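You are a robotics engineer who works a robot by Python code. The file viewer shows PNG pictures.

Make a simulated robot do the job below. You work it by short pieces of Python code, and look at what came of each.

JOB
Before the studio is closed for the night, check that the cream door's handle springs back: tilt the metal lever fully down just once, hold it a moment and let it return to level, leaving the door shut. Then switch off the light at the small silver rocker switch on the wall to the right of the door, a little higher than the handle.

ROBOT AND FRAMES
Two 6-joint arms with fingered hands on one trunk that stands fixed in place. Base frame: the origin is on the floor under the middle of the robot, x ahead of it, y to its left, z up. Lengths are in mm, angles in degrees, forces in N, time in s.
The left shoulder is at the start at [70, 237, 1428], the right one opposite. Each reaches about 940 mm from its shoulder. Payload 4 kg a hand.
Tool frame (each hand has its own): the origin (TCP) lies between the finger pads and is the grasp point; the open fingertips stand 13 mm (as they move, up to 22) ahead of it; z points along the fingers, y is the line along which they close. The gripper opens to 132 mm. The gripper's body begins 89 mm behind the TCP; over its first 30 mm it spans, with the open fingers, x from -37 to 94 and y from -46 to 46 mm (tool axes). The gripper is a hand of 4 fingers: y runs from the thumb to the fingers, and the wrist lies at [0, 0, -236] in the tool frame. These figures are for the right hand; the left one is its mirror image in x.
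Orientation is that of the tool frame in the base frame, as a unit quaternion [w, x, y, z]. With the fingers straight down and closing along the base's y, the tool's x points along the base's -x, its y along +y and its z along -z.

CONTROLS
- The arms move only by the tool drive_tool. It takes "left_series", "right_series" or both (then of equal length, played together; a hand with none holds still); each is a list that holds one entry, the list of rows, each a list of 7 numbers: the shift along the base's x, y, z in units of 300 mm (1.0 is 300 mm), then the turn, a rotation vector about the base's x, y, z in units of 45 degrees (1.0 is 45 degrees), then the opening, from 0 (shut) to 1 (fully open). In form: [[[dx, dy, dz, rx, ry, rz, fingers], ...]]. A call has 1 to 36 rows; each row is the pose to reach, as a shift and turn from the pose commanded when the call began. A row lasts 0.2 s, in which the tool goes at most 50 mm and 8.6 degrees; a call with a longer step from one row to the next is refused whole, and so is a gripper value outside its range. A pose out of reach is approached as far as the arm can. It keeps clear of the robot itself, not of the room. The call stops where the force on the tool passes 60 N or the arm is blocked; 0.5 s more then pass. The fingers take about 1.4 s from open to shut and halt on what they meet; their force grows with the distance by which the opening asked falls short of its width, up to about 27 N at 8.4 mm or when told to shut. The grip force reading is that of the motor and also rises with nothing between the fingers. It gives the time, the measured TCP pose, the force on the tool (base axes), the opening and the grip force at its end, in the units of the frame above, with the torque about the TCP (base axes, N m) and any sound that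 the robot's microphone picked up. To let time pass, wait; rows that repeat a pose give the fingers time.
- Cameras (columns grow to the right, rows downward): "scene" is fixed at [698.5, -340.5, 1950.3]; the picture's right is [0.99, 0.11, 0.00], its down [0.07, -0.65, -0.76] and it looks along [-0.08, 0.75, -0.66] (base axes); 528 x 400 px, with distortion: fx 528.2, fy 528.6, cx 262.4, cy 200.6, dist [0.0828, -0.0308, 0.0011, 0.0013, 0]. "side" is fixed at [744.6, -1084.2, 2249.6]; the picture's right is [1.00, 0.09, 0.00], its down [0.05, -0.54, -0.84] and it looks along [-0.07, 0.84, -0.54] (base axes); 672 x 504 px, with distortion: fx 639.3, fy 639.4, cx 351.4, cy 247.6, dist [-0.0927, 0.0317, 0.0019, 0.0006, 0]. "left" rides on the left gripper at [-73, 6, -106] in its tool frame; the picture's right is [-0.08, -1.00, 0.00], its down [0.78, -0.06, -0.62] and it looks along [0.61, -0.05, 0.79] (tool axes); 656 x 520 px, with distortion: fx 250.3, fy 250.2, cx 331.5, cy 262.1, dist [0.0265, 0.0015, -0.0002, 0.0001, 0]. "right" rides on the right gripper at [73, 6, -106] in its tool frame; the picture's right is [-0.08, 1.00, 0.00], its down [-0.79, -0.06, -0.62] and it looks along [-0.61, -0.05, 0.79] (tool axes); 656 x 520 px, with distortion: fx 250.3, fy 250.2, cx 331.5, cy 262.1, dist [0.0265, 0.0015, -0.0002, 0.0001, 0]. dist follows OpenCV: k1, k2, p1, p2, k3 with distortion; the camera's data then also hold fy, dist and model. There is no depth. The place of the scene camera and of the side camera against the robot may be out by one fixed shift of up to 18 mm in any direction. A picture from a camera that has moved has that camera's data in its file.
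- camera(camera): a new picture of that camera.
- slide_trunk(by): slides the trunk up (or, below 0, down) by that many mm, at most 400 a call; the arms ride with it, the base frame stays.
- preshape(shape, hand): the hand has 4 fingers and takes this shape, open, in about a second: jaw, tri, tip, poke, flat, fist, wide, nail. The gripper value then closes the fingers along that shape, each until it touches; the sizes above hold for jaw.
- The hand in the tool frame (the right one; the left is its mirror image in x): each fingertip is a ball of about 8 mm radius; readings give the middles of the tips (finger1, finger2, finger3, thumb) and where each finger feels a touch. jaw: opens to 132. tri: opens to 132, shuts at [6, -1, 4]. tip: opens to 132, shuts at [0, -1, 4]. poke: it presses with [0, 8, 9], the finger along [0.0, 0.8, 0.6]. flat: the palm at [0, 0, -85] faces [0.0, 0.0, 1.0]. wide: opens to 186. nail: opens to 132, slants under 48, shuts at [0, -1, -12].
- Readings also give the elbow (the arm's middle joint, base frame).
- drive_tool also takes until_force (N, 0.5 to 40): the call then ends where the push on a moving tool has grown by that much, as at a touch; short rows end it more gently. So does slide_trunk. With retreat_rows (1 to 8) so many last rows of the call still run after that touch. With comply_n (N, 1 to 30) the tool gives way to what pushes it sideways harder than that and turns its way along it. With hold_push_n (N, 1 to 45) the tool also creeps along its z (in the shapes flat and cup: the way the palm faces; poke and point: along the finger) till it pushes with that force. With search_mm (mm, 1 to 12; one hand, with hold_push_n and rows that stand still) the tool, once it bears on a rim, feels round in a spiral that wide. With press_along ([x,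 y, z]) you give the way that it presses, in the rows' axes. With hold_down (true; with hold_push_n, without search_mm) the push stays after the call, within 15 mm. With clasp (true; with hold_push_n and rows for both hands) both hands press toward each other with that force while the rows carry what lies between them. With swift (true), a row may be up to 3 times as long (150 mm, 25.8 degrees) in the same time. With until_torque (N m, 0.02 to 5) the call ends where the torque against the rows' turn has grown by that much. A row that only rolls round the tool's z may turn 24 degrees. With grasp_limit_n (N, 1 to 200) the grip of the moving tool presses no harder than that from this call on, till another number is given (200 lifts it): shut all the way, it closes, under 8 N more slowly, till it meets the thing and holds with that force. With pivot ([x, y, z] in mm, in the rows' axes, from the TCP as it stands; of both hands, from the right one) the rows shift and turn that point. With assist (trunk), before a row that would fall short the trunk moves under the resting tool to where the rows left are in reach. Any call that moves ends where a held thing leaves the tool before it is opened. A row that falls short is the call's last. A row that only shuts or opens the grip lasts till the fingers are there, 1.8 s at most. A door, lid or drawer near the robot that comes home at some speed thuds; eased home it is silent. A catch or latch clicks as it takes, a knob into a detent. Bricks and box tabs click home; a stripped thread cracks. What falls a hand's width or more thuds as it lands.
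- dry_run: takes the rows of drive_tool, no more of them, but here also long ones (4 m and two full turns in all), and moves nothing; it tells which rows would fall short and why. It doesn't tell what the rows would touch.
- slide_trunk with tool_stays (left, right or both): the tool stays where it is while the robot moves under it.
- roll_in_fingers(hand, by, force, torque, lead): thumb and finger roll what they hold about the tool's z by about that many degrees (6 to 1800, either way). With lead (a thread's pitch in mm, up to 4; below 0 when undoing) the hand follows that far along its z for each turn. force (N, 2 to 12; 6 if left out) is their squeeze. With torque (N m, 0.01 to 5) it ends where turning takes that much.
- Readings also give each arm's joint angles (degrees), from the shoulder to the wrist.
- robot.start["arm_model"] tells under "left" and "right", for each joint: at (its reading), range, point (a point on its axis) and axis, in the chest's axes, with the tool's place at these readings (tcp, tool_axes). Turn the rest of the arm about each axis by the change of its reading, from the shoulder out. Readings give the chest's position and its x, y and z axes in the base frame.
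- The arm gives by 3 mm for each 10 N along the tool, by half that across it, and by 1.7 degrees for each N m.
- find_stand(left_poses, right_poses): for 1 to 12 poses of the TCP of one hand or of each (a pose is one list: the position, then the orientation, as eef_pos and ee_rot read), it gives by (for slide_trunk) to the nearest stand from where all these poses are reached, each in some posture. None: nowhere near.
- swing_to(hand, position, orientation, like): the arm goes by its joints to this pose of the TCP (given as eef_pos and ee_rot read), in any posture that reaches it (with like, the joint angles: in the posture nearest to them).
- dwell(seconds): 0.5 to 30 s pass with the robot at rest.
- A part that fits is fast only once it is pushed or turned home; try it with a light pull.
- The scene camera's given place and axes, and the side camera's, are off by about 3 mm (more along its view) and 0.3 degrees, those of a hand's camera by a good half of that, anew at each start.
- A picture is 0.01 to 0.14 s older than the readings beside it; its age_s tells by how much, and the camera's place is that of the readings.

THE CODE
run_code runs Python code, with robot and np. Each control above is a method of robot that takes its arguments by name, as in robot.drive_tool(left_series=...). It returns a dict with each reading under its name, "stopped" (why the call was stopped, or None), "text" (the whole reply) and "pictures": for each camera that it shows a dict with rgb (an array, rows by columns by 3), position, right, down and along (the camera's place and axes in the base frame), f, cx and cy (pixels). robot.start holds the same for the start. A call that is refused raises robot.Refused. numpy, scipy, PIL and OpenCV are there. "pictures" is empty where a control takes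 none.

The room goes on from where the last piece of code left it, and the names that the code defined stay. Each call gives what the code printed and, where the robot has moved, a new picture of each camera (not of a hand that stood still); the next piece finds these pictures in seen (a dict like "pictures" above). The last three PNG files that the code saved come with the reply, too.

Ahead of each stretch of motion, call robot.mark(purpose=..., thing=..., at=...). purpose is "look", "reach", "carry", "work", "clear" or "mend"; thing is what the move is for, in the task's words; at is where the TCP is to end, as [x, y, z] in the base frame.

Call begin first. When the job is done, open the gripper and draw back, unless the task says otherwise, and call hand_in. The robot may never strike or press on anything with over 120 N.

Request:
begin()

```text
The code runs in /workdir/runs/start0.
clock: 0.0
left_eef_pos: [410.2, 525.8, 1423.9]
left_ee_rot: [0.001, 0.0, 1.0, -0.001]
left_contact_force: [-0.8, 0.7, 0.5]
left_wrist_torque: [0.0, -0.01, 0.01]
left_width: 131.8
left_finger_force: 0.1
left_shape: jaw
left_fingertips: [[-23.4, 74.2, 3.7], [-0.1, 74.0, 4.5], [23.4, 73.9, 5.3], [0.2, -76.0, 4.5]]
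left_joint angles: [9.9, 120.5, 0.0, 99.1, -58.5, 95.2, -82.2]
left_elbow: [68.9, 545.7, 1612.2]
right_eef_pos: [698.3, -236.0, 1112.5]
right_ee_rot: [0.0, 0.0, 1.0, -0.001]
right_contact_force: [0.2, 0.2, -0.2]
right_wrist_torque: [0.01, 0.03, 0.02]
right_width: 131.8
right_finger_force: 0.1
right_shape: jaw
right_fingertips: [[22.8, 73.7, 4.5], [-0.5, 74.4, 5.0], [-22.6, 73.8, 4.7], [0.1, -75.2, 4.6]]
right_joint angles: [52.8, 0.0, 0.0, 61.5, 0.0, -114.2, -90.0]
right_elbow: [372.6, -237.7, 1236.7]
trunk travel left (down, up): [-911.0, 29.0]
chest position: [0.9, -0.3, 1428.2]
chest axes: [[1.0, 0.0, -0.0003], [0.0, 1.0, -0.0001], [0.0003, 0.0001, 1.0]]
at 0 s; pictures: scene, right, left, side
```

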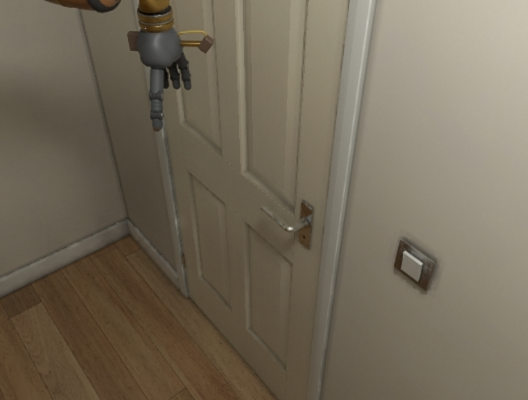

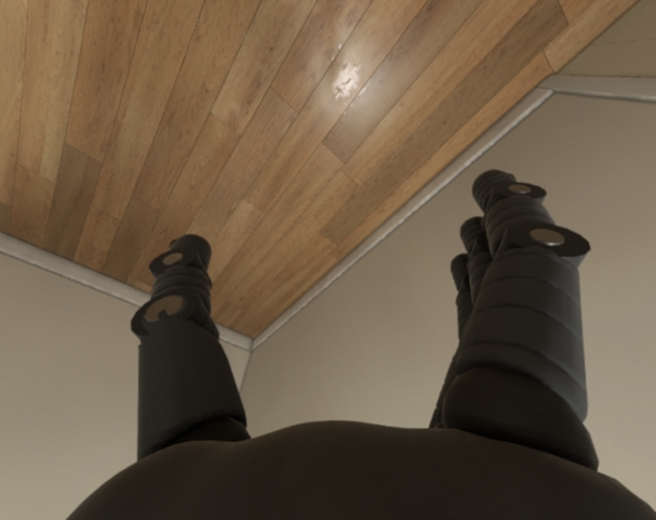

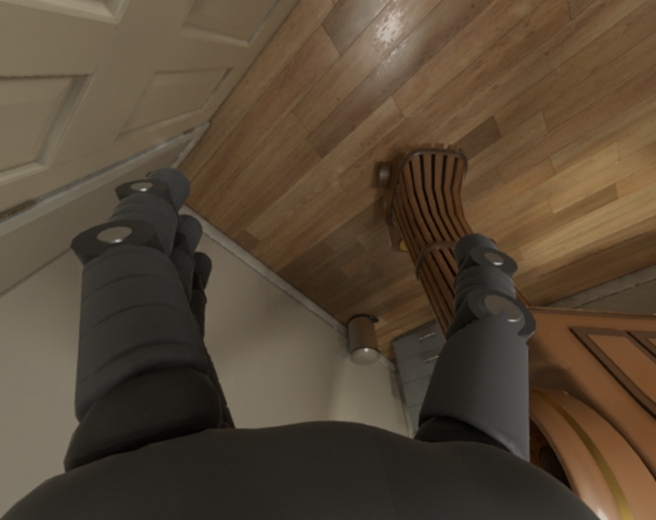

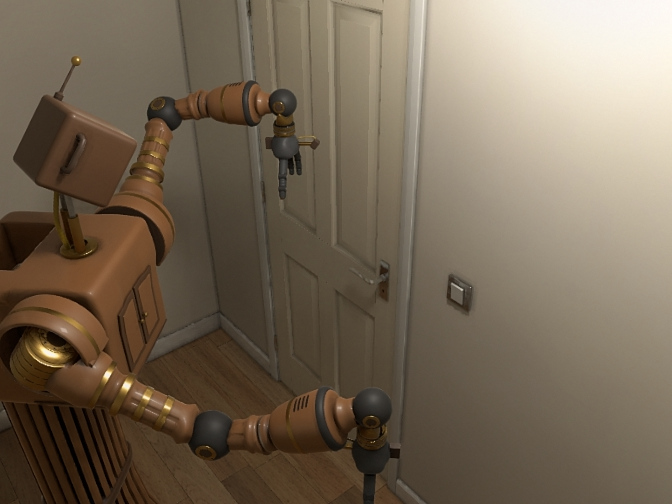

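```python
import cv2, json
from PIL import Image
print(robot.start.keys())
print(json.dumps(robot.start["arm_model"],default=str))
P=robot.start["pictures"]
for k,v in P.items():
    print(k,{a:b for a,b in v.items() if a!='rgb'})
def crop(p,x0,y0,x1,y1,s,name,grid=10):
    im=Image.fromarray(np.asarray(p['rgb']).astype(np.uint8)[y0:y1,x0:x1]).resize(((x1-x0)*s,(y1-y0)*s),Image.BICUBIC)
    a=np.array(im)
    if grid:
        for x in range((x0//grid+1)*grid,x1,grid):
            X=int((x-x0+0.5)*s); cv2.line(a,(X,0),(X,8),(255,255,0),1); cv2.putText(a,str(x),(X-12,20),0,0.35,(255,255,0),1)
        for y in range((y0//grid+1)*grid,y1,grid):
            Y=int((y-y0+0.5)*s); cv2.line(a,(0,Y),(8,Y),(255,255,0),1); cv2.putText(a,str(y),(10,Y+4),0,0.35,(255,255,0),1)
    Image.fromarray(a).save(name)
crop(P['scene'],245,185,335,265,10,'a.png')
crop(P['side'],335,245,405,310,12,'b.png')
crop(P['scene'],380,225,450,300,11,'c.png')
```

```text
dict_keys(['stopped', 'text', 'clock', 'left_eef_pos', 'left_ee_rot', 'left_contact_force', 'left_wrist_torque', 'left_width', 'left_finger_force', 'left_shape', 'left_fingertips', 'left_joint angles', 'left_elbow', 'right_eef_pos', 'right_ee_rot', 'right_contact_force', 'right_wrist_torque', 'right_width', 'right_finger_force', 'right_shape', 'right_fingertips', 'right_joint angles', 'right_elbow', 'trunk travel left (down, up)', 'chest position', 'chest axes', 'pictures', 'arm_model'])
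{"left": {"at": [9.92, 120.46, 0.0, 99.07, -58.51, 95.25, -82.16], "range": [[-66.0, 170.0], [-23.0, 147.0], [0.0, 0.0], [2.0, 144.0], [-164.0, 164.0], [-115.0, 115.0], [-172.0, 172.0]], "point": [[69.5, 163.6, 0.3], [69.5, 236.6, 0.3], [60.1, 329.2, 54.0], [69.0, 545.5, 184.7], [179.0, 557.3, 211.0], [408.1, 525.7, 232.3], [408.1, 525.7, 177.3]], "axis": [[0.0, -1.0, -0.0001], [0.985, 0.0, 0.1727], [0.0, 0.0, 0.0], [0.1488, 0.507, -0.849], [-0.9865, 0.1358, -0.0918], [0.1364, 0.9907, 0.0001], [-0.0004, -0.0001, 1.0]], "slides": [false, false, false, false, false, false, false], "tcp": [408.2, 525.7, -4.0], "tool_axes": [[-1.0, 0.0, -0.0004], [0.0, 1.0, 0.0001], [0.0004, 0.0001, -1.0]]}, "right": {"at": [52.76, 0.0, 0.0, 61.46, 0.0, -114.23, -90.0], "range": [[-66.0, 170.0], [-23.0, 147.0], [0.0, 0.0], [2.0, 144.0], [-164.0, 164.0], [-115.0, 115.0], [-172.0, 172.0]], "point": [[69.5, -163.9, 0.3], [69.5, -236.9, 0.3], [155.2, -236.9, -64.8], [373.9, -236.9, -191.6], [486.4, -236.9, -175.2], [698.2, -236.9, -79.9], [698.2, -236.9, -134.9]], "axis": [[0.0, -1.0, -0.0001], [-0.6048, 0.0001, -0.7963], [0.0, 0.0, 0.0], [0.0, -1.0, -0.0001], [0.9118, -0.0001, 0.4107], [-0.0001, -1.0, -0.0001], [0.0003, 0.0001, -1.0]], "slides": [false, false, false, false, false, false, false], "tcp": [698.3, -236.9, -316.2], "tool_axes": [[-1.0, 0.0001, -0.0003], [0.0001, 1.0, 0.0001], [0.0003, 0.0001, -1.0]]}}
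scene {'position': array([ 698.5, -340.5, 1950.3]), 'right': array([0.9942, 0.1078, 0.    ]), 'down': array([ 0.0706, -0.6513, -0.7555]), 'along': array([-0.0815,  0.7511, -0.6551]), 'f': 528.2, 'cx': 262.4, 'cy': 200.6, 'fy': 528.6, 'dist': array([ 0.0828, -0.0308,  0.0011,  0.0013,  0.    ]), 'model': 'radial', 'age_s': 0.044}
right {'position': array([ 626. , -231.4, 1217.6]), 'right': array([ 7.670e-02,  9.971e-01, -1.000e-04]), 'down': array([ 0.7854, -0.0603,  0.616 ]), 'along': array([ 0.6143, -0.0473, -0.7877]), 'f': 250.3, 'cx': 331.5, 'cy': 262.1, 'fy': 250.2, 'dist': array([ 0.0265,  0.0015, -0.0002,  0.0001,  0.    ]), 'model': 'radial', 'age_s': 0.021}
left {'position': array([ 481.8,  531.6, 1529.7]), 'right': array([ 7.840e-02, -9.969e-01, -5.000e-04]), 'down': array([-0.7845, -0.062 ,  0.6171]), 'along': array([-0.6152, -0.048 , -0.7869]), 'f': 250.3, 'cx': 331.5, 'cy': 262.1, 'fy': 250.2, 'dist': array([ 0.0265,  0.0015, -0.0002,  0.0001,  0.    ]), 'model': 'radial', 'age_s': 0.018}
side {'position': array([  744.6, -1084.2,  2249.6]), 'right': array([0.9961, 0.0879, 0.    ]), 'down': array([ 0.0475, -0.5382, -0.8415]), 'along': array([-0.0739,  0.8382, -0.5403]), 'f': 639.3, 'cx': 351.4, 'cy': 247.6, 'fy': 639.4, 'dist': array([-0.0927,  0.0317,  0.0019,  0.0006,  0.    ]), 'model': 'radial', 'age_s': 0.015}
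at 0 s; pictures: a.png, b.png, c.png
```

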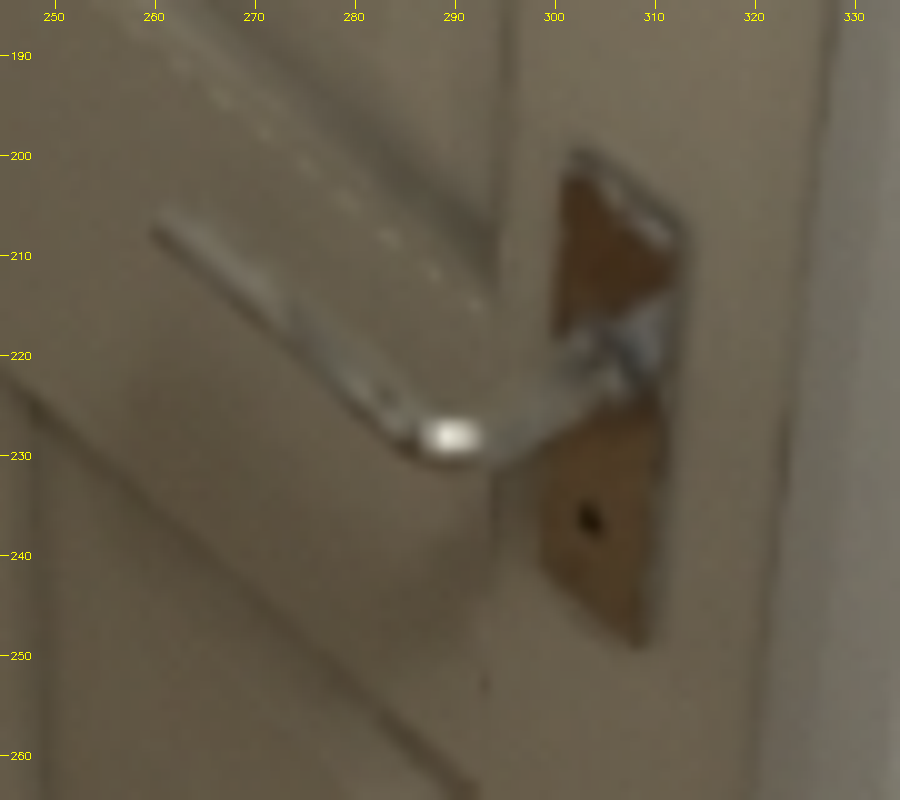

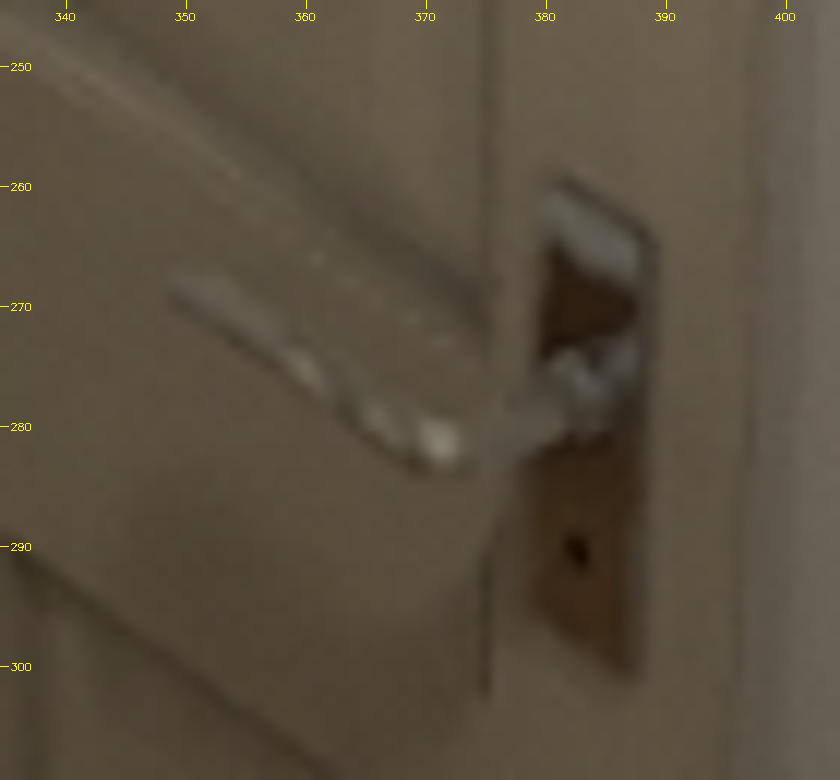

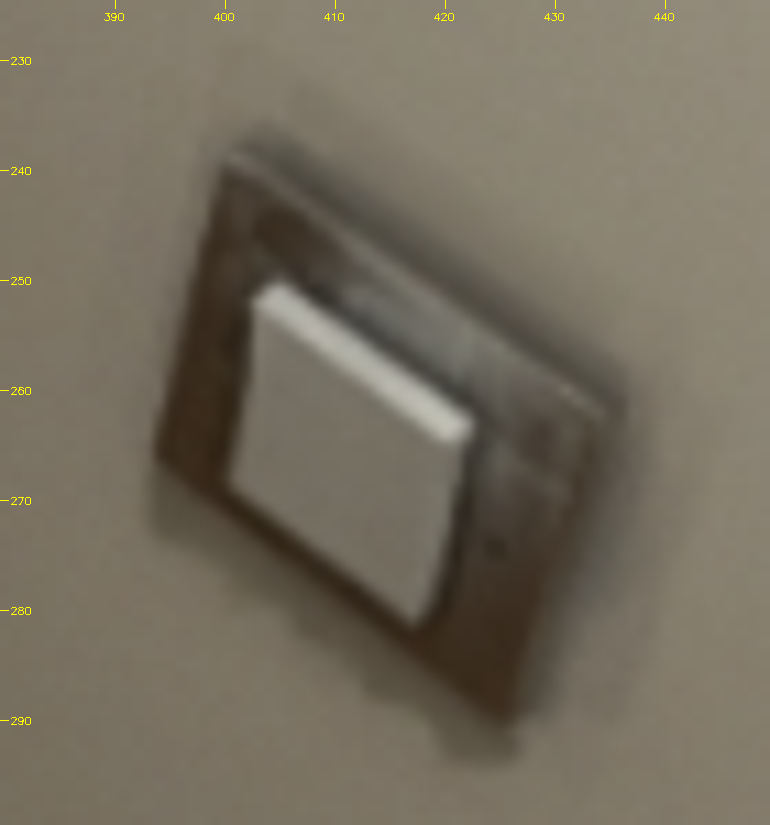

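```python
crop(P['side'],435,262,485,322,14,'a.png')
crop(P['scene'],0,0,528,400,2,'b.png',grid=50)
crop(P['side'],170,0,672,504,2,'c.png',grid=50)
def ray(p,uv):
    K=np.array([[p['f'],0,p['cx']],[0,p['fy'],p['cy']],[0,0,1]])
    n=cv2.undistortPoints(np.array([[uv]],float),K,np.array(p['dist'],float))[0,0]
    d=n[0]*np.array(p['right'])+n[1]*np.array(p['down'])+np.array(p['along'])
    return np.array(p['position'],float),d/np.linalg.norm(d)
def proj(p,X):
    K=np.array([[p['f'],0,p['cx']],[0,p['fy'],p['cy']],[0,0,1]])
    X=np.atleast_2d(X)-p['position']
    C=np.stack([X@p['right'],X@p['down'],X@p['along']],1)
    return cv2.projectPoints(C,np.zeros(3),np.zeros(3),K,np.array(p['dist'],float))[0][:,0]
def tri(*obs):
    A=np.zeros((3,3));b=np.zeros(3);rs=[]
    for p,uv in obs:
        o,d=ray(p,uv);M=np.eye(3)-np.outer(d,d);A+=M;b+=M@o;rs.append((o,M))
    X=np.linalg.solve(A,b)
    return X,[round(float(np.linalg.norm(M@(X-o))),1) for o,M in rs]
def onplane(p,uv,X0,n):
    o,d=ray(p,uv); return o+d*((np.array(X0)-o)@n)/(d@n)
np.set_printoptions(precision=1,suppress=True)
S,D=P['scene'],P['side']
for nm,a,b in [('key',(303.5,236.3),(382.6,290.3)),('tip',(260.5,206.5),(349,268)),('bend',(289.6,228),(371.2,281.2)),('plate br',(309,249.5),(387.3,301.5)),('plate tl',(302,199.5),(381.3,259.3)),('plate tr',(313.2,207),(389,264.5)),('root',(305.5,220.5),(383.5,276.8))]:
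    print(nm,*tri((S,a),(D,b)))
```

```text
key [697.9 671.6 951.3] [1.4, 1.4]
tip [577.2 725.3 999.1] [0.5, 0.5]
bend [ 660.6  635.1 1013.1] [1.8, 1.8]
plate br [715.3 664.5 909.9] [1.2, 1.2]
plate tl [ 688.6  687.  1067.3] [0.2, 0.2]
plate tr [ 716.6  666.  1062.7] [1.7, 1.7]
root [ 699.7  677.6 1003.6] [1.9, 1.9]
at 0 s; pictures: a.png, b.png, c.png
```

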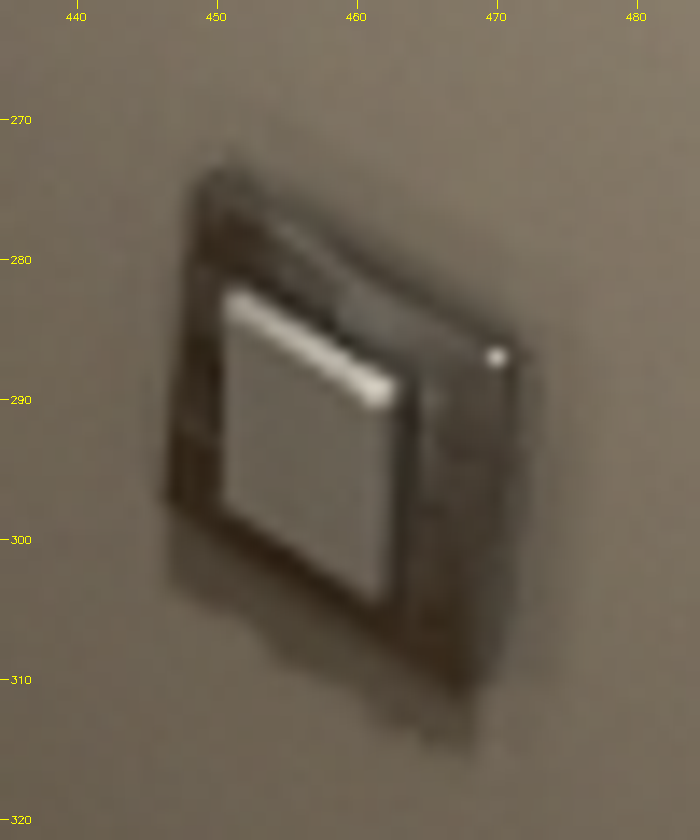

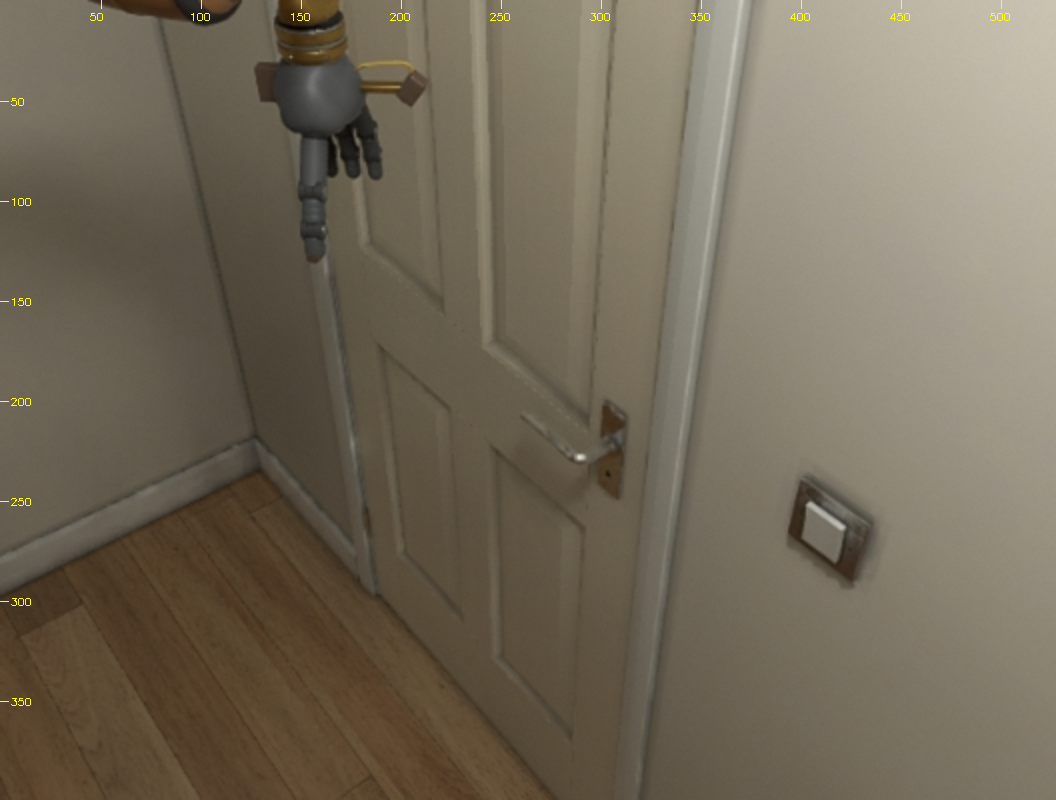

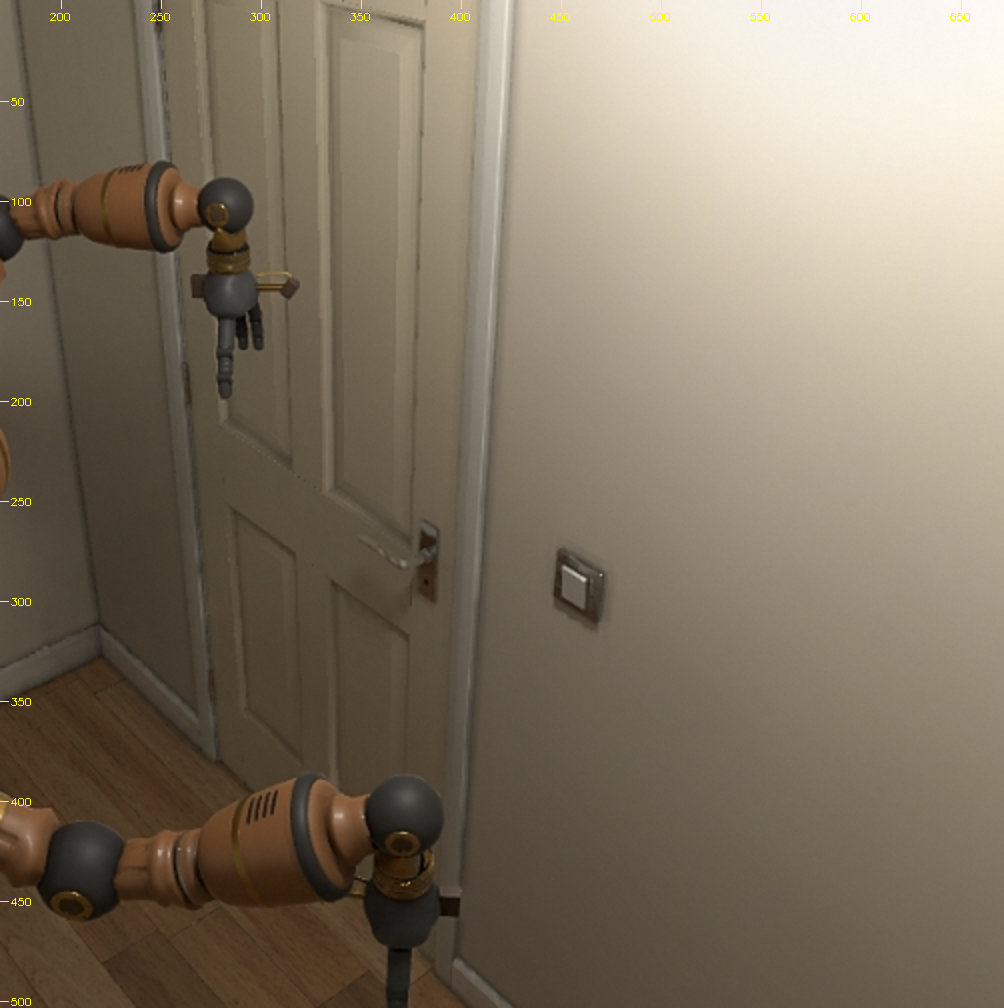

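```python
from scipy.spatial.transform import Rotation as R
def q2R(q): return R.from_quat([q[1],q[2],q[3],q[0]])
def R2q(r):
    q=r.as_quat(); return [float(q[3]),float(q[0]),float(q[1]),float(q[2])]
for nm,a,b in [('rk tl',(402.7,251.8),(450.6,283.1)),('rk tr',(420.8,264.8),(461.6,290.4)),('rk bl',(400.3,268.7),(450.4,297.4)),('rk br',(417.4,281.3),(461.6,304.5)),('pl tl',(400,239),(448.5,274.5)),('pl tr',(434.5,262.5),(470.3,287.3)),('pl bl',(393.6,266),(446.3,297.2)),('pl br',(425.5,290.8),(468,311.3)),('corner',(129,234),(220.5,328)),('cornertop',(127.5,218.5),(219.5,312)),('jamb',(188,297.5),(277.5,380.5)),('panel',(241.5,171),(331.5,245.5))]:
    print(nm,*tri((S,a),(D,b)))
Z=np.array([0,0,1.])
for p,pts in [(S,[(129,234),(178,289),(191,298),(277,399),(0,297)]),(D,[(220.5,328),(269,372),(279,381),(396,492),(411,504)]),(P['right'],[(553,73),(252,338),(640,0)]),(P['left'],[(299,0),(211,122),(184,203)])]:
    print([onplane(p,uv,[0,0,0],Z) for uv in pts])
st=robot.start
tips=np.array(st['left_eef_pos'])+q2R(st['left_ee_rot']).apply(st['left_fingertips'])
print(tips);print(proj(S,tips));print(proj(D,tips))
crop(S,120,20,225,140,8,'a.png');crop(D,255,120,330,210,10,'b.png')
```

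```text
rk tl [ 898.9  428.1 1169.8] [0.6, 0.6]
rk tr [ 929.4  395.4 1170.4] [1.5, 1.5]
rk bl [ 903.1  431.3 1116.1] [0.7, 0.7]
rk br [ 934.5  402.  1114.6] [0.8, 0.8]
pl tl [ 892.3  446.7 1186.7] [0.7, 0.7]
pl tr [ 951.5  388.9 1187.1] [1.0, 1.0]
pl bl [ 893.2  450.8 1101.6] [0.9, 0.9]
pl br [ 953.9  395.8 1095.4] [0.2, 0.2]
corner [-246.7 1639.6  -89.1] [3.9, 3.9]
cornertop [-242.3 1652.3   16.1] [2.4, 2.4]
jamb [ 166.5 1229.   -65.4] [2.9, 2.9]
panel [492.9 937.2 951.3] [2.1, 2.1]
[array([-209.3, 1555.8,    0. ]), array([ 129. , 1221.8,    0. ]), array([ 201. , 1175.9,    0. ]), array([639.4, 728.2,   0. ]), array([-668.6, 1096.6,    0. ])]
[array([-205. , 1532.8,    0. ]), array([ 126.5, 1219.8,    0. ]), array([ 188. , 1161.9,    0. ]), array([782.8, 569.6,   0. ]), array([845.1, 517.2,   0. ])]
[array([731.5, 603.4,   0. ]), array([ 2299.9, -1001.7,     0. ]), array([567.8, 784.8,   0. ])]
[array([668.6, 683.9,   0. ]), array([ 183.9, 1154.9,    0. ]), array([-303.2, 1431.9,    0. ])]
[[ 433.6  600.  1420.1]
 [ 410.3  599.8 1419.3]
 [ 386.8  599.7 1418.4]
 [ 410.   449.8 1419.6]]
[[182.5  86.7]
 [171.2  86.5]
 [159.9  86.2]
 [151.6 126.9]]
[[296.6 172. ]
 [288.8 172. ]
 [281.  172. ]
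 [279.4 195.8]]
at 0 s; pictures: a.png, b.png
```

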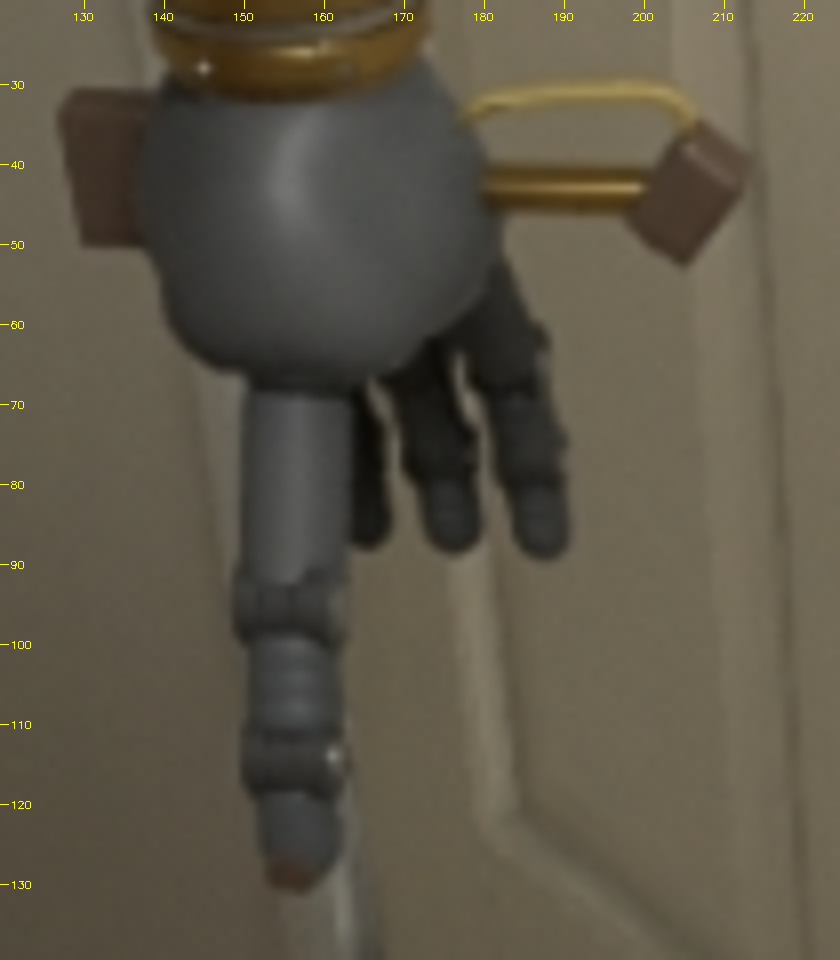

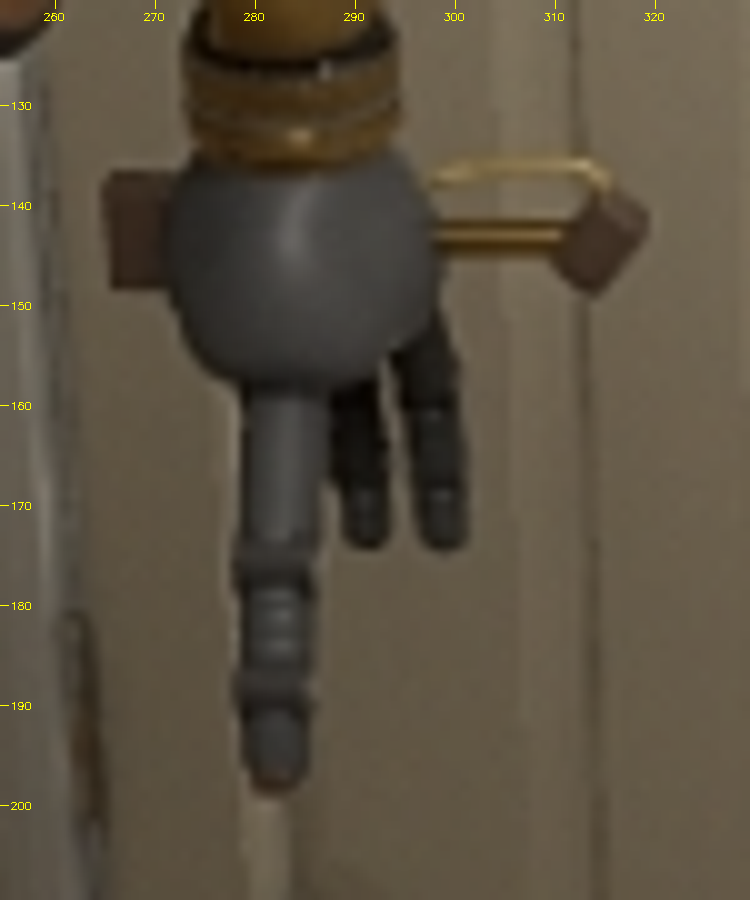

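```python
from scipy.optimize import least_squares
def adj(p,dt,dr):
    r=R.from_rotvec(np.radians(dr)); q=dict(p); q['position']=p['position']+dt
    for k in('right','down','along'): q[k]=r.apply(p[k])
    return q
known=[(tips[0],(187.5,85.7),(298.7,171.8)),(tips[1],(176.3,85),(291.2,171.8)),(tips[3],(156.3,126.5),(282,196))]
pairs={'key':((303.5,236.3),(382.6,290.3)),'tip':((260.5,206.5),(349,268)),'bend':((289.6,228),(371.2,281.2)),'pbr':((309,249.5),(387.3,301.5)),'ptl':((302,199.5),(381.3,259.3)),'ptr':((313.2,207),(389,264.5)),'root':((305.5,220.5),(383.5,276.8)),
'rtl':((402.7,251.8),(450.6,283.1)),'rtr':((420.8,264.8),(461.6,290.4)),'rbl':((400.3,268.7),(450.4,297.4)),'rbr':((417.4,281.3),(461.6,304.5)),'stl':((400,239),(448.5,274.5)),'str':((434.5,262.5),(470.3,287.3)),'sbl':((393.6,266),(446.3,297.2)),'sbr':((425.5,290.8),(468,311.3)),'corner':((129,234),(220.5,328)),'jamb':((188,297.5),(277.5,380.5))}
names=list(pairs)
def cams(x): return adj(S,x[:3]+x[3:6],x[6:9]),adj(D,x[:3]+x[9:12],x[12:15])
def res(x):
    s,d=cams(x); r=list(x[:3]/10)+list(x[3:6]/3)+list(x[6:9]/.25)+list(x[9:12]/3)+list(x[12:15]/.25)
    for X,a,b in known: r+=list((proj(s,X)[0]-a)/.6)+list((proj(d,X)[0]-b)/.6)
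    for i,nm in enumerate(names):
        X=x[15+3*i:18+3*i];a,b=pairs[nm]; r+=list((proj(s,X)[0]-a)/.7)+list((proj(d,X)[0]-b)/.7)
        if nm in('corner','jamb'): r.append(X[2]/3)
    return np.array(r)
x0=np.concatenate([np.zeros(15)]+[tri((S,pairs[k][0]),(D,pairs[k][1]))[0] for k in names])
sol=least_squares(res,x0); print(np.round(sol.x[:15],2).tolist(),sol.cost)
BA=sol.x.copy(); S2,D2=cams(sol.x)
ang=np.radians(44.5); n=np.array([np.cos(ang),np.sin(ang),0]); l=np.cross(Z,n)
pts={nm:sol.x[15+3*i:18+3*i] for i,nm in enumerate(names)}
for k,v in pts.items(): print(k,v,'n,l',round(v@n,1),round(v@l,1))
for p,pp in [(S2,[(191,298),(277,399)]),(D2,[(279,381),(396,492),(411,504)])]:
    print([(round(onplane(p,uv,[0,0,0],Z)@n,1),round(onplane(p,uv,[0,0,0],Z)@l,1)) for uv in pp])
Rg=R.from_matrix(np.stack([l,Z,n],1))
G=(pts['tip']*0.6+pts['bend']*0.4)
print(G,R2q(Rg))
print(robot.find_stand(left_poses=[list(G)+R2q(Rg),list(G-120*n)+R2q(Rg),list(G-60*Z)+R2q(R.from_rotvec(-n*np.radians(45))*Rg)]))
```

```text
[-7.39, 4.07, -1.61, -0.23, 0.36, 1.28, -0.22, -0.02, 0.19, -0.43, 0.0, -1.42, 0.01, 0.07, -0.04] 4.572209759757594
key [688.6 658.3 961.3] n,l 952.5 -13.1
tip [ 570.   703.1 1015. ] n,l 899.3 101.9
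bend [ 652.   621.7 1023. ] n,l 900.8 -13.6
pbr [705.7 652.  919.7] n,l 960.4 -29.6
ptl [ 679.1  672.4 1076.8] n,l 955.7 3.6
ptr [ 707.2  654.5 1070.2] n,l 963.2 -28.9
root [ 690.5  664.5 1012.9] n,l 958.2 -10.0
rtl [ 889.3  429.2 1168.2] n,l 935.2 -317.2
rtr [ 920.3  397.3 1168.5] n,l 934.9 -361.7
rbl [ 893.4  431.5 1115.4] n,l 939.7 -318.4
rbr [ 924.9  402.9 1113.4] n,l 942.1 -360.9
stl [ 882.8  448.1 1184.9] n,l 943.8 -299.2
str [ 942.4  391.4 1184.6] n,l 946.5 -381.3
sbl [ 883.4  450.4 1101.3] n,l 945.8 -297.9
sbr [ 944.1  396.8 1094.1] n,l 951.5 -378.7
corner [-216.5 1539.7   -0.1] n,l 924.8 1249.9
jamb [ 173.8 1167.9   -0.1] n,l 942.5 711.2
[(np.float64(953.5), np.float64(698.6)), (np.float64(955.1), np.float64(74.7))]
[(np.float64(944.0), np.float64(704.9)), (np.float64(952.1), np.float64(-134.1)), (np.float64(959.7), np.float64(-215.1))]
[ 602.8  670.5 1018.2] [0.2734459433325667, 0.2734459433325667, 0.6520945606849997, 0.6520945606849997]
{'stopped': None, 'text': 'by: -200.0', 'by': -200.0, 'pictures': {}}
at 0 s; pictures: scene, side
```

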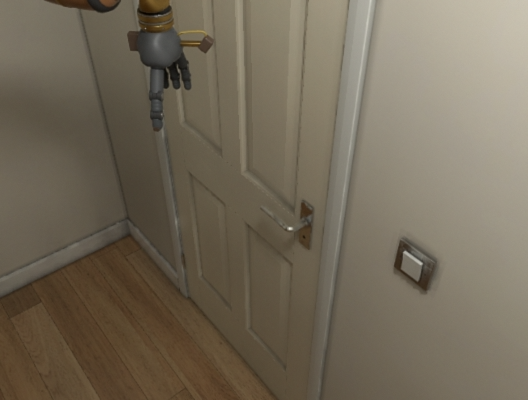

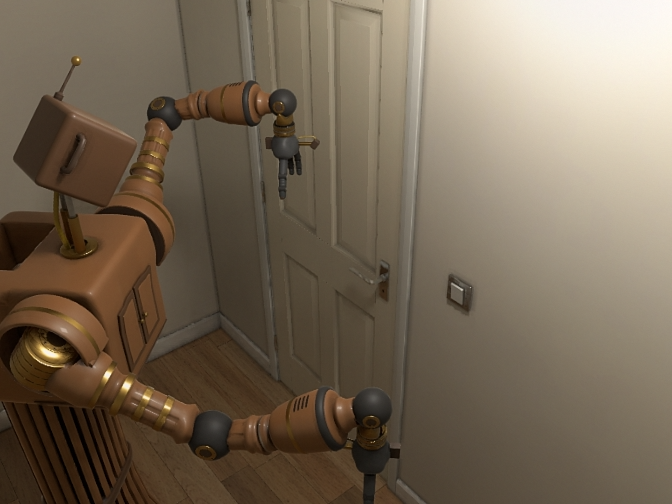

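```python
AM=robot.start['arm_model']['left']
at=np.array(AM['at']);PT=np.array(AM['point']);AX=np.array(AM['axis']);RG=np.array(AM['range'])
chest0=np.array(robot.start['chest position'])
R0=R.from_matrix(np.array(AM['tool_axes']).T)
def fk(q,dz=0):
    Rm=R.identity();t=np.zeros(3);js=[]
    for i in range(7):
        js.append(Rm.apply(PT[i])+t+chest0+dz*Z)
        if i==2: continue
        r=R.from_rotvec(AX[i]/np.linalg.norm(AX[i])*np.radians(q[i]-at[i]))
        t=Rm.apply(PT[i]-r.apply(PT[i]))+t;Rm=Rm*r
    return Rm.apply(AM['tcp'])+t+chest0+dz*Z,Rm*R0,js
idx=[0,1,3,4,5,6]
def ik(p,r,q0,dz=0):
    def f(x):
        q=np.zeros(7);q[idx]=x;a,b,_=fk(q,dz)
        return np.concatenate([a-p,(b*r.inv()).as_rotvec()*300])
    x0=np.clip(np.array(q0,float)[idx],RG[idx,0]+.01,RG[idx,1]-.01)
    s=least_squares(f,x0,bounds=(RG[idx,0],RG[idx,1]),max_nfev=60)
    q=np.zeros(7);q[idx]=s.x;return q,np.linalg.norm(s.fun)
rng=np.random.default_rng(0)
def allik(p,r,dz,N=14):
    out=[]
    for k in range(N):
        q,e=ik(p,r,at if k==0 else rng.uniform(RG[:,0],RG[:,1]),dz)
        if e<1 and not any(np.abs(q-o).max()<3 for o in out): out.append(q)
    return out
piv=900*n-12*l+1018*Z
G=piv+80*l
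def lev(th,G=G,Rg=Rg):
    r=R.from_rotvec(-n*np.radians(th)); return piv+r.apply(G-piv),r*Rg
for dz in(0,-100,-200,-300):
    print('dz',dz)
    for nm,(p,r) in [('pre',(G-120*n,Rg)),('g',lev(0)),('45',lev(45)),('sw',(930*n-340*l+1158*Z,Rg))]:
        print(' ',nm,[(q,fk(q,dz)[2][3]) for q in allik(p,r,dz,10)])
```

```text
dz 0
  pre [(array([-16.3,  31.3,   0. ,  92.9, -72.1, -47.6, 108.9]), array([  14.5,  422.4, 1125.7])), (array([-16.3,  31.3,   0. ,  92.9, 107.9,  47.6, -71.2]), array([  14.5,  422.3, 1125.7]))]
  g [(array([  1.9,  33.3,   0. ,  69.9, 103.3,  36.1, -64.3]), array([ 111.8,  433.1, 1130.2])), (array([  1.9,  33.3,   0. ,  69.9, -76.7, -36. , 115.8]), array([ 111.7,  433.2, 1130.2]))]
  45 [(array([ 9.4, 26.6,  0. , 54.3, 83. , 35.4, -3.8]), array([ 153.6,  396.6, 1117.3]))]
  sw []
dz -100
  pre [(array([-21.1,  45.1,   0. , 109.7, -52.4, -58.6,  97.9]), array([   8.5,  490.3, 1081.4])), (array([-21.1,  45.1,   0. , 109.7, 127.6,  58.7, -82.1]), array([   8.5,  490.3, 1081.4]))]
  g [(array([ -3.1,  43.6,   0. ,  87.9, -51.2, -43.3,  96.7]), array([  87.7,  483.7, 1067.9])), (array([ -3.1,  43.6,   0. ,  88. , 128.9,  43.3, -83.3]), array([  87.7,  483.7, 1067.9]))]
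  45 [(array([  2. ,  34.5,   0. ,  77.9, 114.6,  38.3, -32.1]), array([ 112. ,  439.2, 1034.3])), (array([  2. ,  34.5,   0. ,  77.9, -65.4, -38.3, 148. ]), array([ 112. ,  439.2, 1034.3]))]
  sw [(array([ 57.7,   0.7,   0. ,  36.6, -85.2, -44.1,  83.8]), array([ 390.1,  240.4, 1163.6])), (array([ 57.7,   0.7,   0. ,  36.6,  94.8,  44.1, -96.2]), array([ 390.1,  240.4, 1163.7]))]
dz -200
  pre [(array([-27.9,  72.7,   0. , 122.3, 147.3,  76.8, -74.8]), array([  48.5,  578.6, 1119.9])), (array([-27.9,  72.7,   0. , 122.3, -32.7, -76.8, 105.2]), array([  48.4,  578.6, 1119.9]))]
  g [(array([ -5.3,  57.4,   0. , 100.1, -32.8, -53. ,  89.7]), array([  83.9,  538.4, 1033.6])), (array([ -5.3,  57.5,   0. , 100.1, 147.3,  53. , -90.3]), array([  84. ,  538.4, 1033.7]))]
  45 [(array([ -0.5,  44.7,   0. ,  93.2, 136.3,  46.8, -47.4]), array([ 99.4, 488.3, 973.4])), (array([ -0.5,  44.7,   0. ,  93.2, -43.7, -46.7, 132.6]), array([ 99.4, 488.3, 973.4]))]
  sw [(array([ 60.9,   0.7,   0. ,  47.2, -71.8, -46.9,  64.8]), array([ 398.7,  240.7, 1081.5])), (array([  60.9,    0.7,    0. ,   47.3,  108.2,   46.9, -115.2]), array([ 398.7,  240.7, 1081.5]))]
dz -300
  pre []
  g [(array([ -7.2,  76.8,   0. , 107.6, 163.7,  61.7, -86.7]), array([  91.2,  585.3, 1043.6])), (array([ -7.3,  76.8,   0. , 107.6, -16.3, -61.7,  93.4]), array([  91.2,  585.3, 1043.6]))]
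  45 [(array([  0.2,  57.1,   0. , 103.3, -27.2, -56. , 126.1]), array([102.6, 537.2, 933.9])), (array([  0.2,  57.1,   0. , 103.3, 152.9,  56. , -53.9]), array([102.6, 537.2, 934. ]))]
  sw [(array([ 68.7,   0.7,   0. ,  48.8, -64.1, -50.3,  53.1]), array([ 415.8,  240.7, 1027.8])), (array([  68.7,    0.7,    0. ,   48.8,  115.9,   50.4, -126.9]), array([ 415.8,  240.7, 1027.8]))]
at 0 s; pictures: none, as the robot has not moved
```

```python
def rows_from(p0,r0,poses):
    return [[*((np.array(p)-p0)/300),*((r*r0.inv()).as_rotvec()/np.radians(45)),float(g)] for p,r,g in poses]
def ease(N): 
    t=np.arange(1,N+1)/N; return 0.5*t+0.5*(3*t*t-2*t**3)
def line(p0,r0,g0,p1,r1,g1,N,bulge=np.zeros(3)):
    rv=(r1*r0.inv()).as_rotvec()
    return [(p0+(p1-p0)*s+bulge*4*s*(1-s),R.from_rotvec(rv*s)*r0,g0+(g1-g0)*s) for s in ease(N)]
p0=np.array(st['left_eef_pos']);r0=q2R(st['left_ee_rot'])
pre=G-100*n
for dz in(0,-120):
    q=at.copy();print(dz)
    for p,r,g in line(p0+dz*Z,r0,1,pre,Rg,.5,16):
        q,e=ik(p,r,q,dz);print(p,q,round(e,1),fk(q,dz)[2][3])
path=line(p0,r0,1,pre,Rg,.5,16)+line(pre,Rg,.5,G,Rg,.5,4)+[(*lev(t),.5) for t in range(6,61,6)]
print(robot.dry_run(left_series=[rows_from(p0,r0,path)])['text'])
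for nm,(p,r) in [('pre',(pre,Rg)),('g',lev(0)),('45',lev(45)),('60',lev(60)),('sw',(930*n-340*l+1158*Z,Rg))]:
    print(nm,robot.find_stand(left_poses=[list(p)+R2q(r)])['text'])
```

```text
0
[ 414.4  528.9 1408.9] [ 10.6 118.2   0.  102.  -63.6  93.9 -81. ] 0.0 [  70.   552.  1600.9]
[ 419.7  532.8 1389.8] [ 11.7 114.7   0.  105.9 -70.7  93.3 -79.1] 0.0 [  70.7  561.8 1581.6]
[ 426.   537.5 1367.1] [ 13.2 109.2   0.  110.3 -80.3  94.3 -76.9] 0.0 [  74.   574.6 1550.7]
[ 433.1  542.7 1341.5] [ 16.5  99.    0.  115.  -93.8 100.1 -75.6] 0.0 [  84.5  590.2 1491.3]
[ 440.9  548.5 1313.4] [  16.9   90.     0.   118.8 -107.4  104.9  -76.5] 6.1 [ 100.4  594.7 1437.8]
[ 449.2  554.6 1283.6] [   9.9   90.     0.   122.1 -116.6  100.3  -75. ] 12.4 [ 101.3  594.7 1434.1]
[ 457.8  561.  1252.6] [   1.5   90.     0.   125.  -127.6   95.5  -72.3] 15.3 [ 101.7  594.7 1429.6]
[ 466.6  567.5 1221. ] [  -7.9   90.     0.   126.8 -140.2   90.7  -68.6] 13.7 [ 101.5  594.7 1424.4]
[ 475.3  574.  1189.3] [ -17.8   90.     0.   127.3 -153.7   86.   -64.2] 6.8 [ 100.3  594.7 1419.2]
[ 484.   580.4 1158.3] [ -35.8  105.6    0.   125.6 -162.2   78.7  -43.5] 0.0 [ 152.3  581.4 1488.6]
[ 492.2  586.5 1128.5] [ -54.   125.4    0.   120.7 -164.    79.1  -20.4] 9.1 [ 256.7  528.5 1525.2]
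[ 500.   592.3 1100.4] [ -66.   135.6    0.   115.1 -164.    83.    -9.1] 16.4 [ 316.9  487.2 1504.1]
[ 507.2  597.6 1074.8] [ -66.   135.9    0.   113.7 -164.    82.5  -11.5] 47.7 [ 318.1  485.8 1504.6]
[ 513.5  602.2 1052.1] [ -66.   136.2    0.   112.6 -164.    82.1  -13.5] 81.6 [ 319.3  484.5 1505.2]
[ 518.8  606.2 1033. ] [ -66.   136.4    0.   111.8 -164.    81.8  -15.1] 110.7 [ 320.4  483.3 1505.6]
[ 522.9  609.2 1018. ] [ -66.   136.7    0.   111.2 -164.    81.5  -16.4] 133.7 [ 321.3  482.2 1506. ]
-120
[ 414.4  528.9 1293.4] [ 10.4 119.1   0.  101.5 -62.8  93.8 -81.5] 0.0 [  69.7  549.4 1485.7]
[ 419.7  532.8 1279.9] [ 11.2 116.9   0.  104.9 -68.8  92.6 -80.1] 0.0 [  69.5  555.8 1473.8]
[ 426.   537.5 1263.9] [ 12.2 113.6   0.  108.9 -76.6  92.3 -78.4] 0.0 [  70.6  564.7 1455.3]
[ 433.1  542.7 1245.8] [ 13.6 108.4   0.  113.3 -86.5  93.7 -76.6] 0.0 [  74.3  576.4 1425.7]
[ 440.9  548.5 1226.1] [  16.7   98.4    0.   117.8 -100.1   99.9  -76.4] 0.0 [  85.4  590.8 1367.7]
[ 449.2  554.6 1205.1] [  16.9   90.     0.   121.4 -113.6  104.6  -78.3] 5.6 [ 100.3  594.7 1317.8]
[ 457.8  561.  1183.2] [  10.6   90.     0.   124.5 -123.   100.8  -77.1] 11.7 [ 101.2  594.7 1314.5]
[ 466.6  567.5 1161. ] [   3.2   90.     0.   127.  -133.7   97.   -75. ] 15.4 [ 101.7  594.7 1310.5]
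[ 475.3  574.  1138.7] [  -5.1   90.     0.   128.5 -145.6   93.2  -72.2] 16.0 [ 101.6  594.7 1306. ]
[ 484.   580.4 1116.8] [ -13.8   90.     0.   128.8 -158.2   89.6  -68.8] 13.1 [ 100.9  594.7 1301.3]
[ 492.2  586.5 1095.8] [ -28.3  103.2    0.   127.5 -164.    84.   -52.3] 11.3 [ 136.9  585.1 1366. ]
[ 500.   592.3 1076.1] [ -44.1  121.8    0.   123.9 -164.    84.2  -31.4] 23.3 [ 224.5  540.7 1422.5]
[ 507.2  597.6 1058. ] [ -55.9  132.5    0.   119.5 -164.    88.3  -19.2] 32.7 [ 288.5  500.5 1418.3]
[ 513.5  602.2 1042. ] [ -65.   138.6    0.   114.7 -164.    92.6  -12.1] 38.0 [ 327.2  473.3 1393.8]
[ 518.8  606.2 1028.5] [ -66.   139.5    0.   113.3 -164.    93.1  -12.8] 46.8 [ 332.1  469.  1390.9]
[ 522.9  609.2 1018. ] [ -66.   139.8    0.   112.6 -164.    93.1  -14. ] 60.6 [ 333.3  467.4 1391.4]
left hand would fall short: row 5, 6, 7, 8, 9, 10, 11, 12, 13, 14, 15, 16, 17, 18, 19, 20, 21, 22, 23, 24, 25, 26, 27, 28, 29, 30 (row 5: the arm can't take that pose from this posture; short by 20.0 mm and 5.0 degrees; another posture of the arm reaches the last pose; with assist the robot looks for a place from which the rows are in reach)
left fingertips at the last pose, as now bent (base frame): [[587.0, 692.0, 1005.0], [579.0, 700.0, 986.0], [571.0, 708.0, 966.0], [670.0, 607.0, 911.0]]
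pre by: 0.0
g by: -100.0
45 by: -200.0
60 by: -200.0
sw by: -200.0
at 0 s; pictures: scene, side
```

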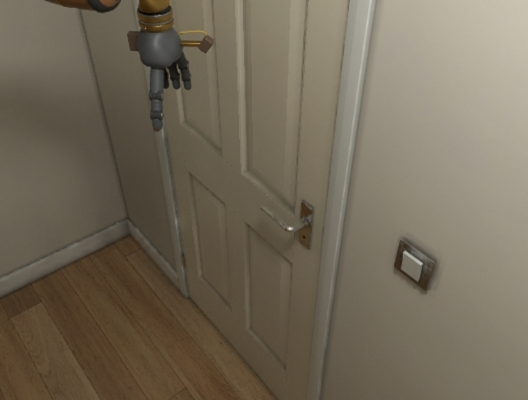

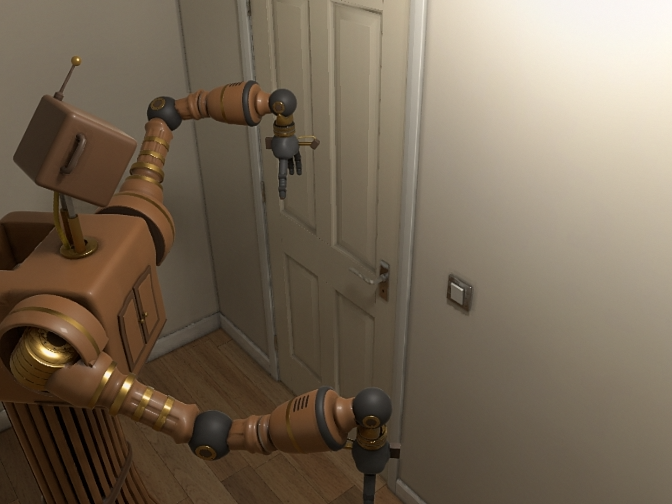

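```python
def handpts(p,r,mirror=True):
    loc=np.array([[x,y,z] for x in(-40,40) for y in(-85,82) for z in(-138,13)]+[[-94,6,-106]])
    return p+r.apply(loc)
Rt=Rg*R.from_rotvec([0,0,np.pi])
for dz in(-150,):
  for nm,r in(('fingers up',Rg),('thumb up',Rt)):
    for q1 in allik(G-110*n,r,dz,16):
        print(nm,q1)
        pa=fk(at,dz)[0];pb=G-110*n;u=(pb-pa)/np.linalg.norm(pb-pa);L=0;last=pa
        for s in np.linspace(0,1,11):
            p,rr,js=fk(at+(q1-at)*s,dz);L+=np.linalg.norm(p-last);last=p
            print('   ',p,'maxn',round((handpts(p,rr)@n).max()),'off',round(np.linalg.norm(np.cross(p-pa,u))),'elbow',js[3])
        print('  length',L)
```

```text
fingers up [-22.1  55.5   0.  114.9 -42.9 -65.1  97.6]
    [ 409.1  525.4 1274.2] maxn 746 off 0 elbow [  69.9  545.2 1462.9]
    [ 472.2  492.  1226.1] maxn 766 off 64 elbow [  84.4  563.8 1426.8]
    [ 527.1  457.1 1194.2] maxn 786 off 125 elbow [  95.   578.1 1387.9]
    [ 573.2  429.4 1176.6] maxn 792 off 176 elbow [ 101.3  588.1 1347. ]
    [ 609.8  415.5 1168.8] maxn 809 off 210 elbow [ 103.1  593.6 1305. ]
    [ 635.6  419.3 1164.4] maxn 840 off 226 elbow [ 100.2  594.5 1262.7]
    [ 648.2  441.1 1156.5] maxn 858 off 221 elbow [  92.8  590.7 1221.2]
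    [ 645.   477.6 1139.6] maxn 873 off 196 elbow [  81.   582.5 1181.2]
    [ 622.9  522.3 1110.3] maxn 874 off 149 elbow [  65.2  569.8 1143.6]
    [ 579.9  566.8 1068.7] maxn 849 off 84 elbow [  45.7  552.8 1109.2]
    [ 515.8  602.2 1018. ] maxn 803 off 0 elbow [  23.3  531.7 1078.7]
  length 569.7302637101387
fingers up [-22.1  55.5   0.  114.9 137.1  65.2 -82.4]
    [ 409.1  525.4 1274.2] maxn 746 off 0 elbow [  69.9  545.2 1462.9]
    [ 406.8  431.  1242. ] maxn 722 off 100 elbow [  84.4  563.8 1426.8]
    [ 400.3  353.3 1253.6] maxn 683 off 171 elbow [  95.   578.1 1387.9]
    [ 399.6  309.3 1295.5] maxn 643 off 202 elbow [ 101.3  588.1 1347. ]
    [ 411.5  307.4 1346.8] maxn 665 off 195 elbow [ 103.1  593.6 1305. ]
    [ 436.6  345.9 1384.4] maxn 705 off 163 elbow [ 100.2  594.5 1262.7]
    [ 470.2  413.6 1388.7] maxn 739 off 132 elbow [  92.8  590.8 1221.2]
    [ 503.3  492.2 1349. ] maxn 797 off 118 elbow [  81.   582.5 1181.2]
    [ 526.4  561.  1265.3] maxn 846 off 107 elbow [  65.2  569.8 1143.6]
    [ 531.5  601.6 1148.7] maxn 849 off 71 elbow [  45.8  552.8 1109.2]
    [ 515.8  602.2 1018. ] maxn 803 off 0 elbow [  23.3  531.7 1078.7]
  length 887.2104804948732
thumb up [-22.   55.5   0.  114.9 137.1  65.1  97.5]
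    [ 409.1  525.4 1274.2] maxn 746 off 0 elbow [  69.9  545.2 1462.9]
    [ 406.8  431.1 1242. ] maxn 712 off 100 elbow [  84.4  563.8 1426.8]
    [ 400.3  353.4 1253.6] maxn 673 off 171 elbow [  95.   578.1 1387.8]
    [ 399.7  309.3 1295.5] maxn 666 off 202 elbow [ 101.3  588.1 1346.9]
    [ 411.5  307.4 1346.8] maxn 674 off 195 elbow [ 103.1  593.6 1304.9]
    [ 436.6  345.9 1384.3] maxn 695 off 163 elbow [ 100.2  594.5 1262.7]
    [ 470.1  413.6 1388.7] maxn 693 off 132 elbow [  92.8  590.7 1221.1]
    [ 503.3  492.2 1349. ] maxn 771 off 118 elbow [  81.   582.5 1181.1]
    [ 526.3  561.  1265.3] maxn 842 off 107 elbow [  65.2  569.7 1143.5]
    [ 531.5  601.7 1148.7] maxn 850 off 71 elbow [  45.8  552.7 1109.1]
    [ 515.8  602.2 1018. ] maxn 803 off 0 elbow [  23.3  531.6 1078.6]
  length 887.1457068888657
thumb up [-64.5 124.5   0.  114.9  -7.7 -96.8 -21.9]
    [ 409.1  525.4 1274.2] maxn 746 off 0 elbow [  69.9  545.2 1462.9]
    [ 476.4  486.3 1231. ] maxn 764 off 72 elbow [  93.7  543.9 1463.6]
    [ 535.2  450.4 1195.2] maxn 775 off 136 elbow [ 117.7  542.6 1461.2]
    [ 585.3  424.8 1165.5] maxn 789 off 186 elbow [ 141.4  541.3 1455.6]
    [ 625.6  414.8 1139.3] maxn 801 off 219 elbow [ 164.5  539.9 1446.9]
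    [ 653.6  422.7 1113.7] maxn 808 off 232 elbow [ 186.5  538.6 1435.2]
    [ 665.7  447.6 1087.2] maxn 839 off 221 elbow [ 207.   537.2 1420.6]
    [ 658.4  485.3 1060.6] maxn 863 off 189 elbow [ 225.7  535.9 1403.3]
    [ 629.6  529.1 1037.1] maxn 867 off 137 elbow [ 242.1  534.5 1383.5]
    [ 580.5  570.8 1021.5] maxn 847 off 71 elbow [ 256.1  533.  1361.5]
    [ 515.8  602.2 1018. ] maxn 803 off 0 elbow [ 267.1  531.6 1337.7]
  length 598.855326222588
thumb up [-22.   55.5   0.  114.9 -42.9 -65.1 -82.4]
    [ 409.1  525.4 1274.2] maxn 746 off 0 elbow [  69.9  545.2 1462.9]
    [ 472.2  492.  1226.1] maxn 769 off 64 elbow [  84.4  563.8 1426.8]
    [ 527.1  457.1 1194.2] maxn 783 off 125 elbow [  95.   578.2 1387.8]
    [ 573.2  429.3 1176.6] maxn 795 off 176 elbow [ 101.3  588.1 1346.9]
    [ 609.8  415.4 1168.8] maxn 809 off 210 elbow [ 103.1  593.6 1304.9]
    [ 635.6  419.3 1164.4] maxn 825 off 226 elbow [ 100.2  594.5 1262.6]
    [ 648.2  441.1 1156.6] maxn 843 off 221 elbow [  92.8  590.7 1221.1]
    [ 645.   477.6 1139.6] maxn 856 off 196 elbow [  81.   582.4 1181.1]
    [ 622.9  522.3 1110.4] maxn 859 off 149 elbow [  65.2  569.7 1143.5]
    [ 579.9  566.9 1068.7] maxn 843 off 84 elbow [  45.7  552.7 1109.1]
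    [ 515.8  602.2 1018. ] maxn 803 off 0 elbow [  23.3  531.6 1078.5]
  length 569.7986986842307
at 0 s; pictures: none, as the robot has not moved
```

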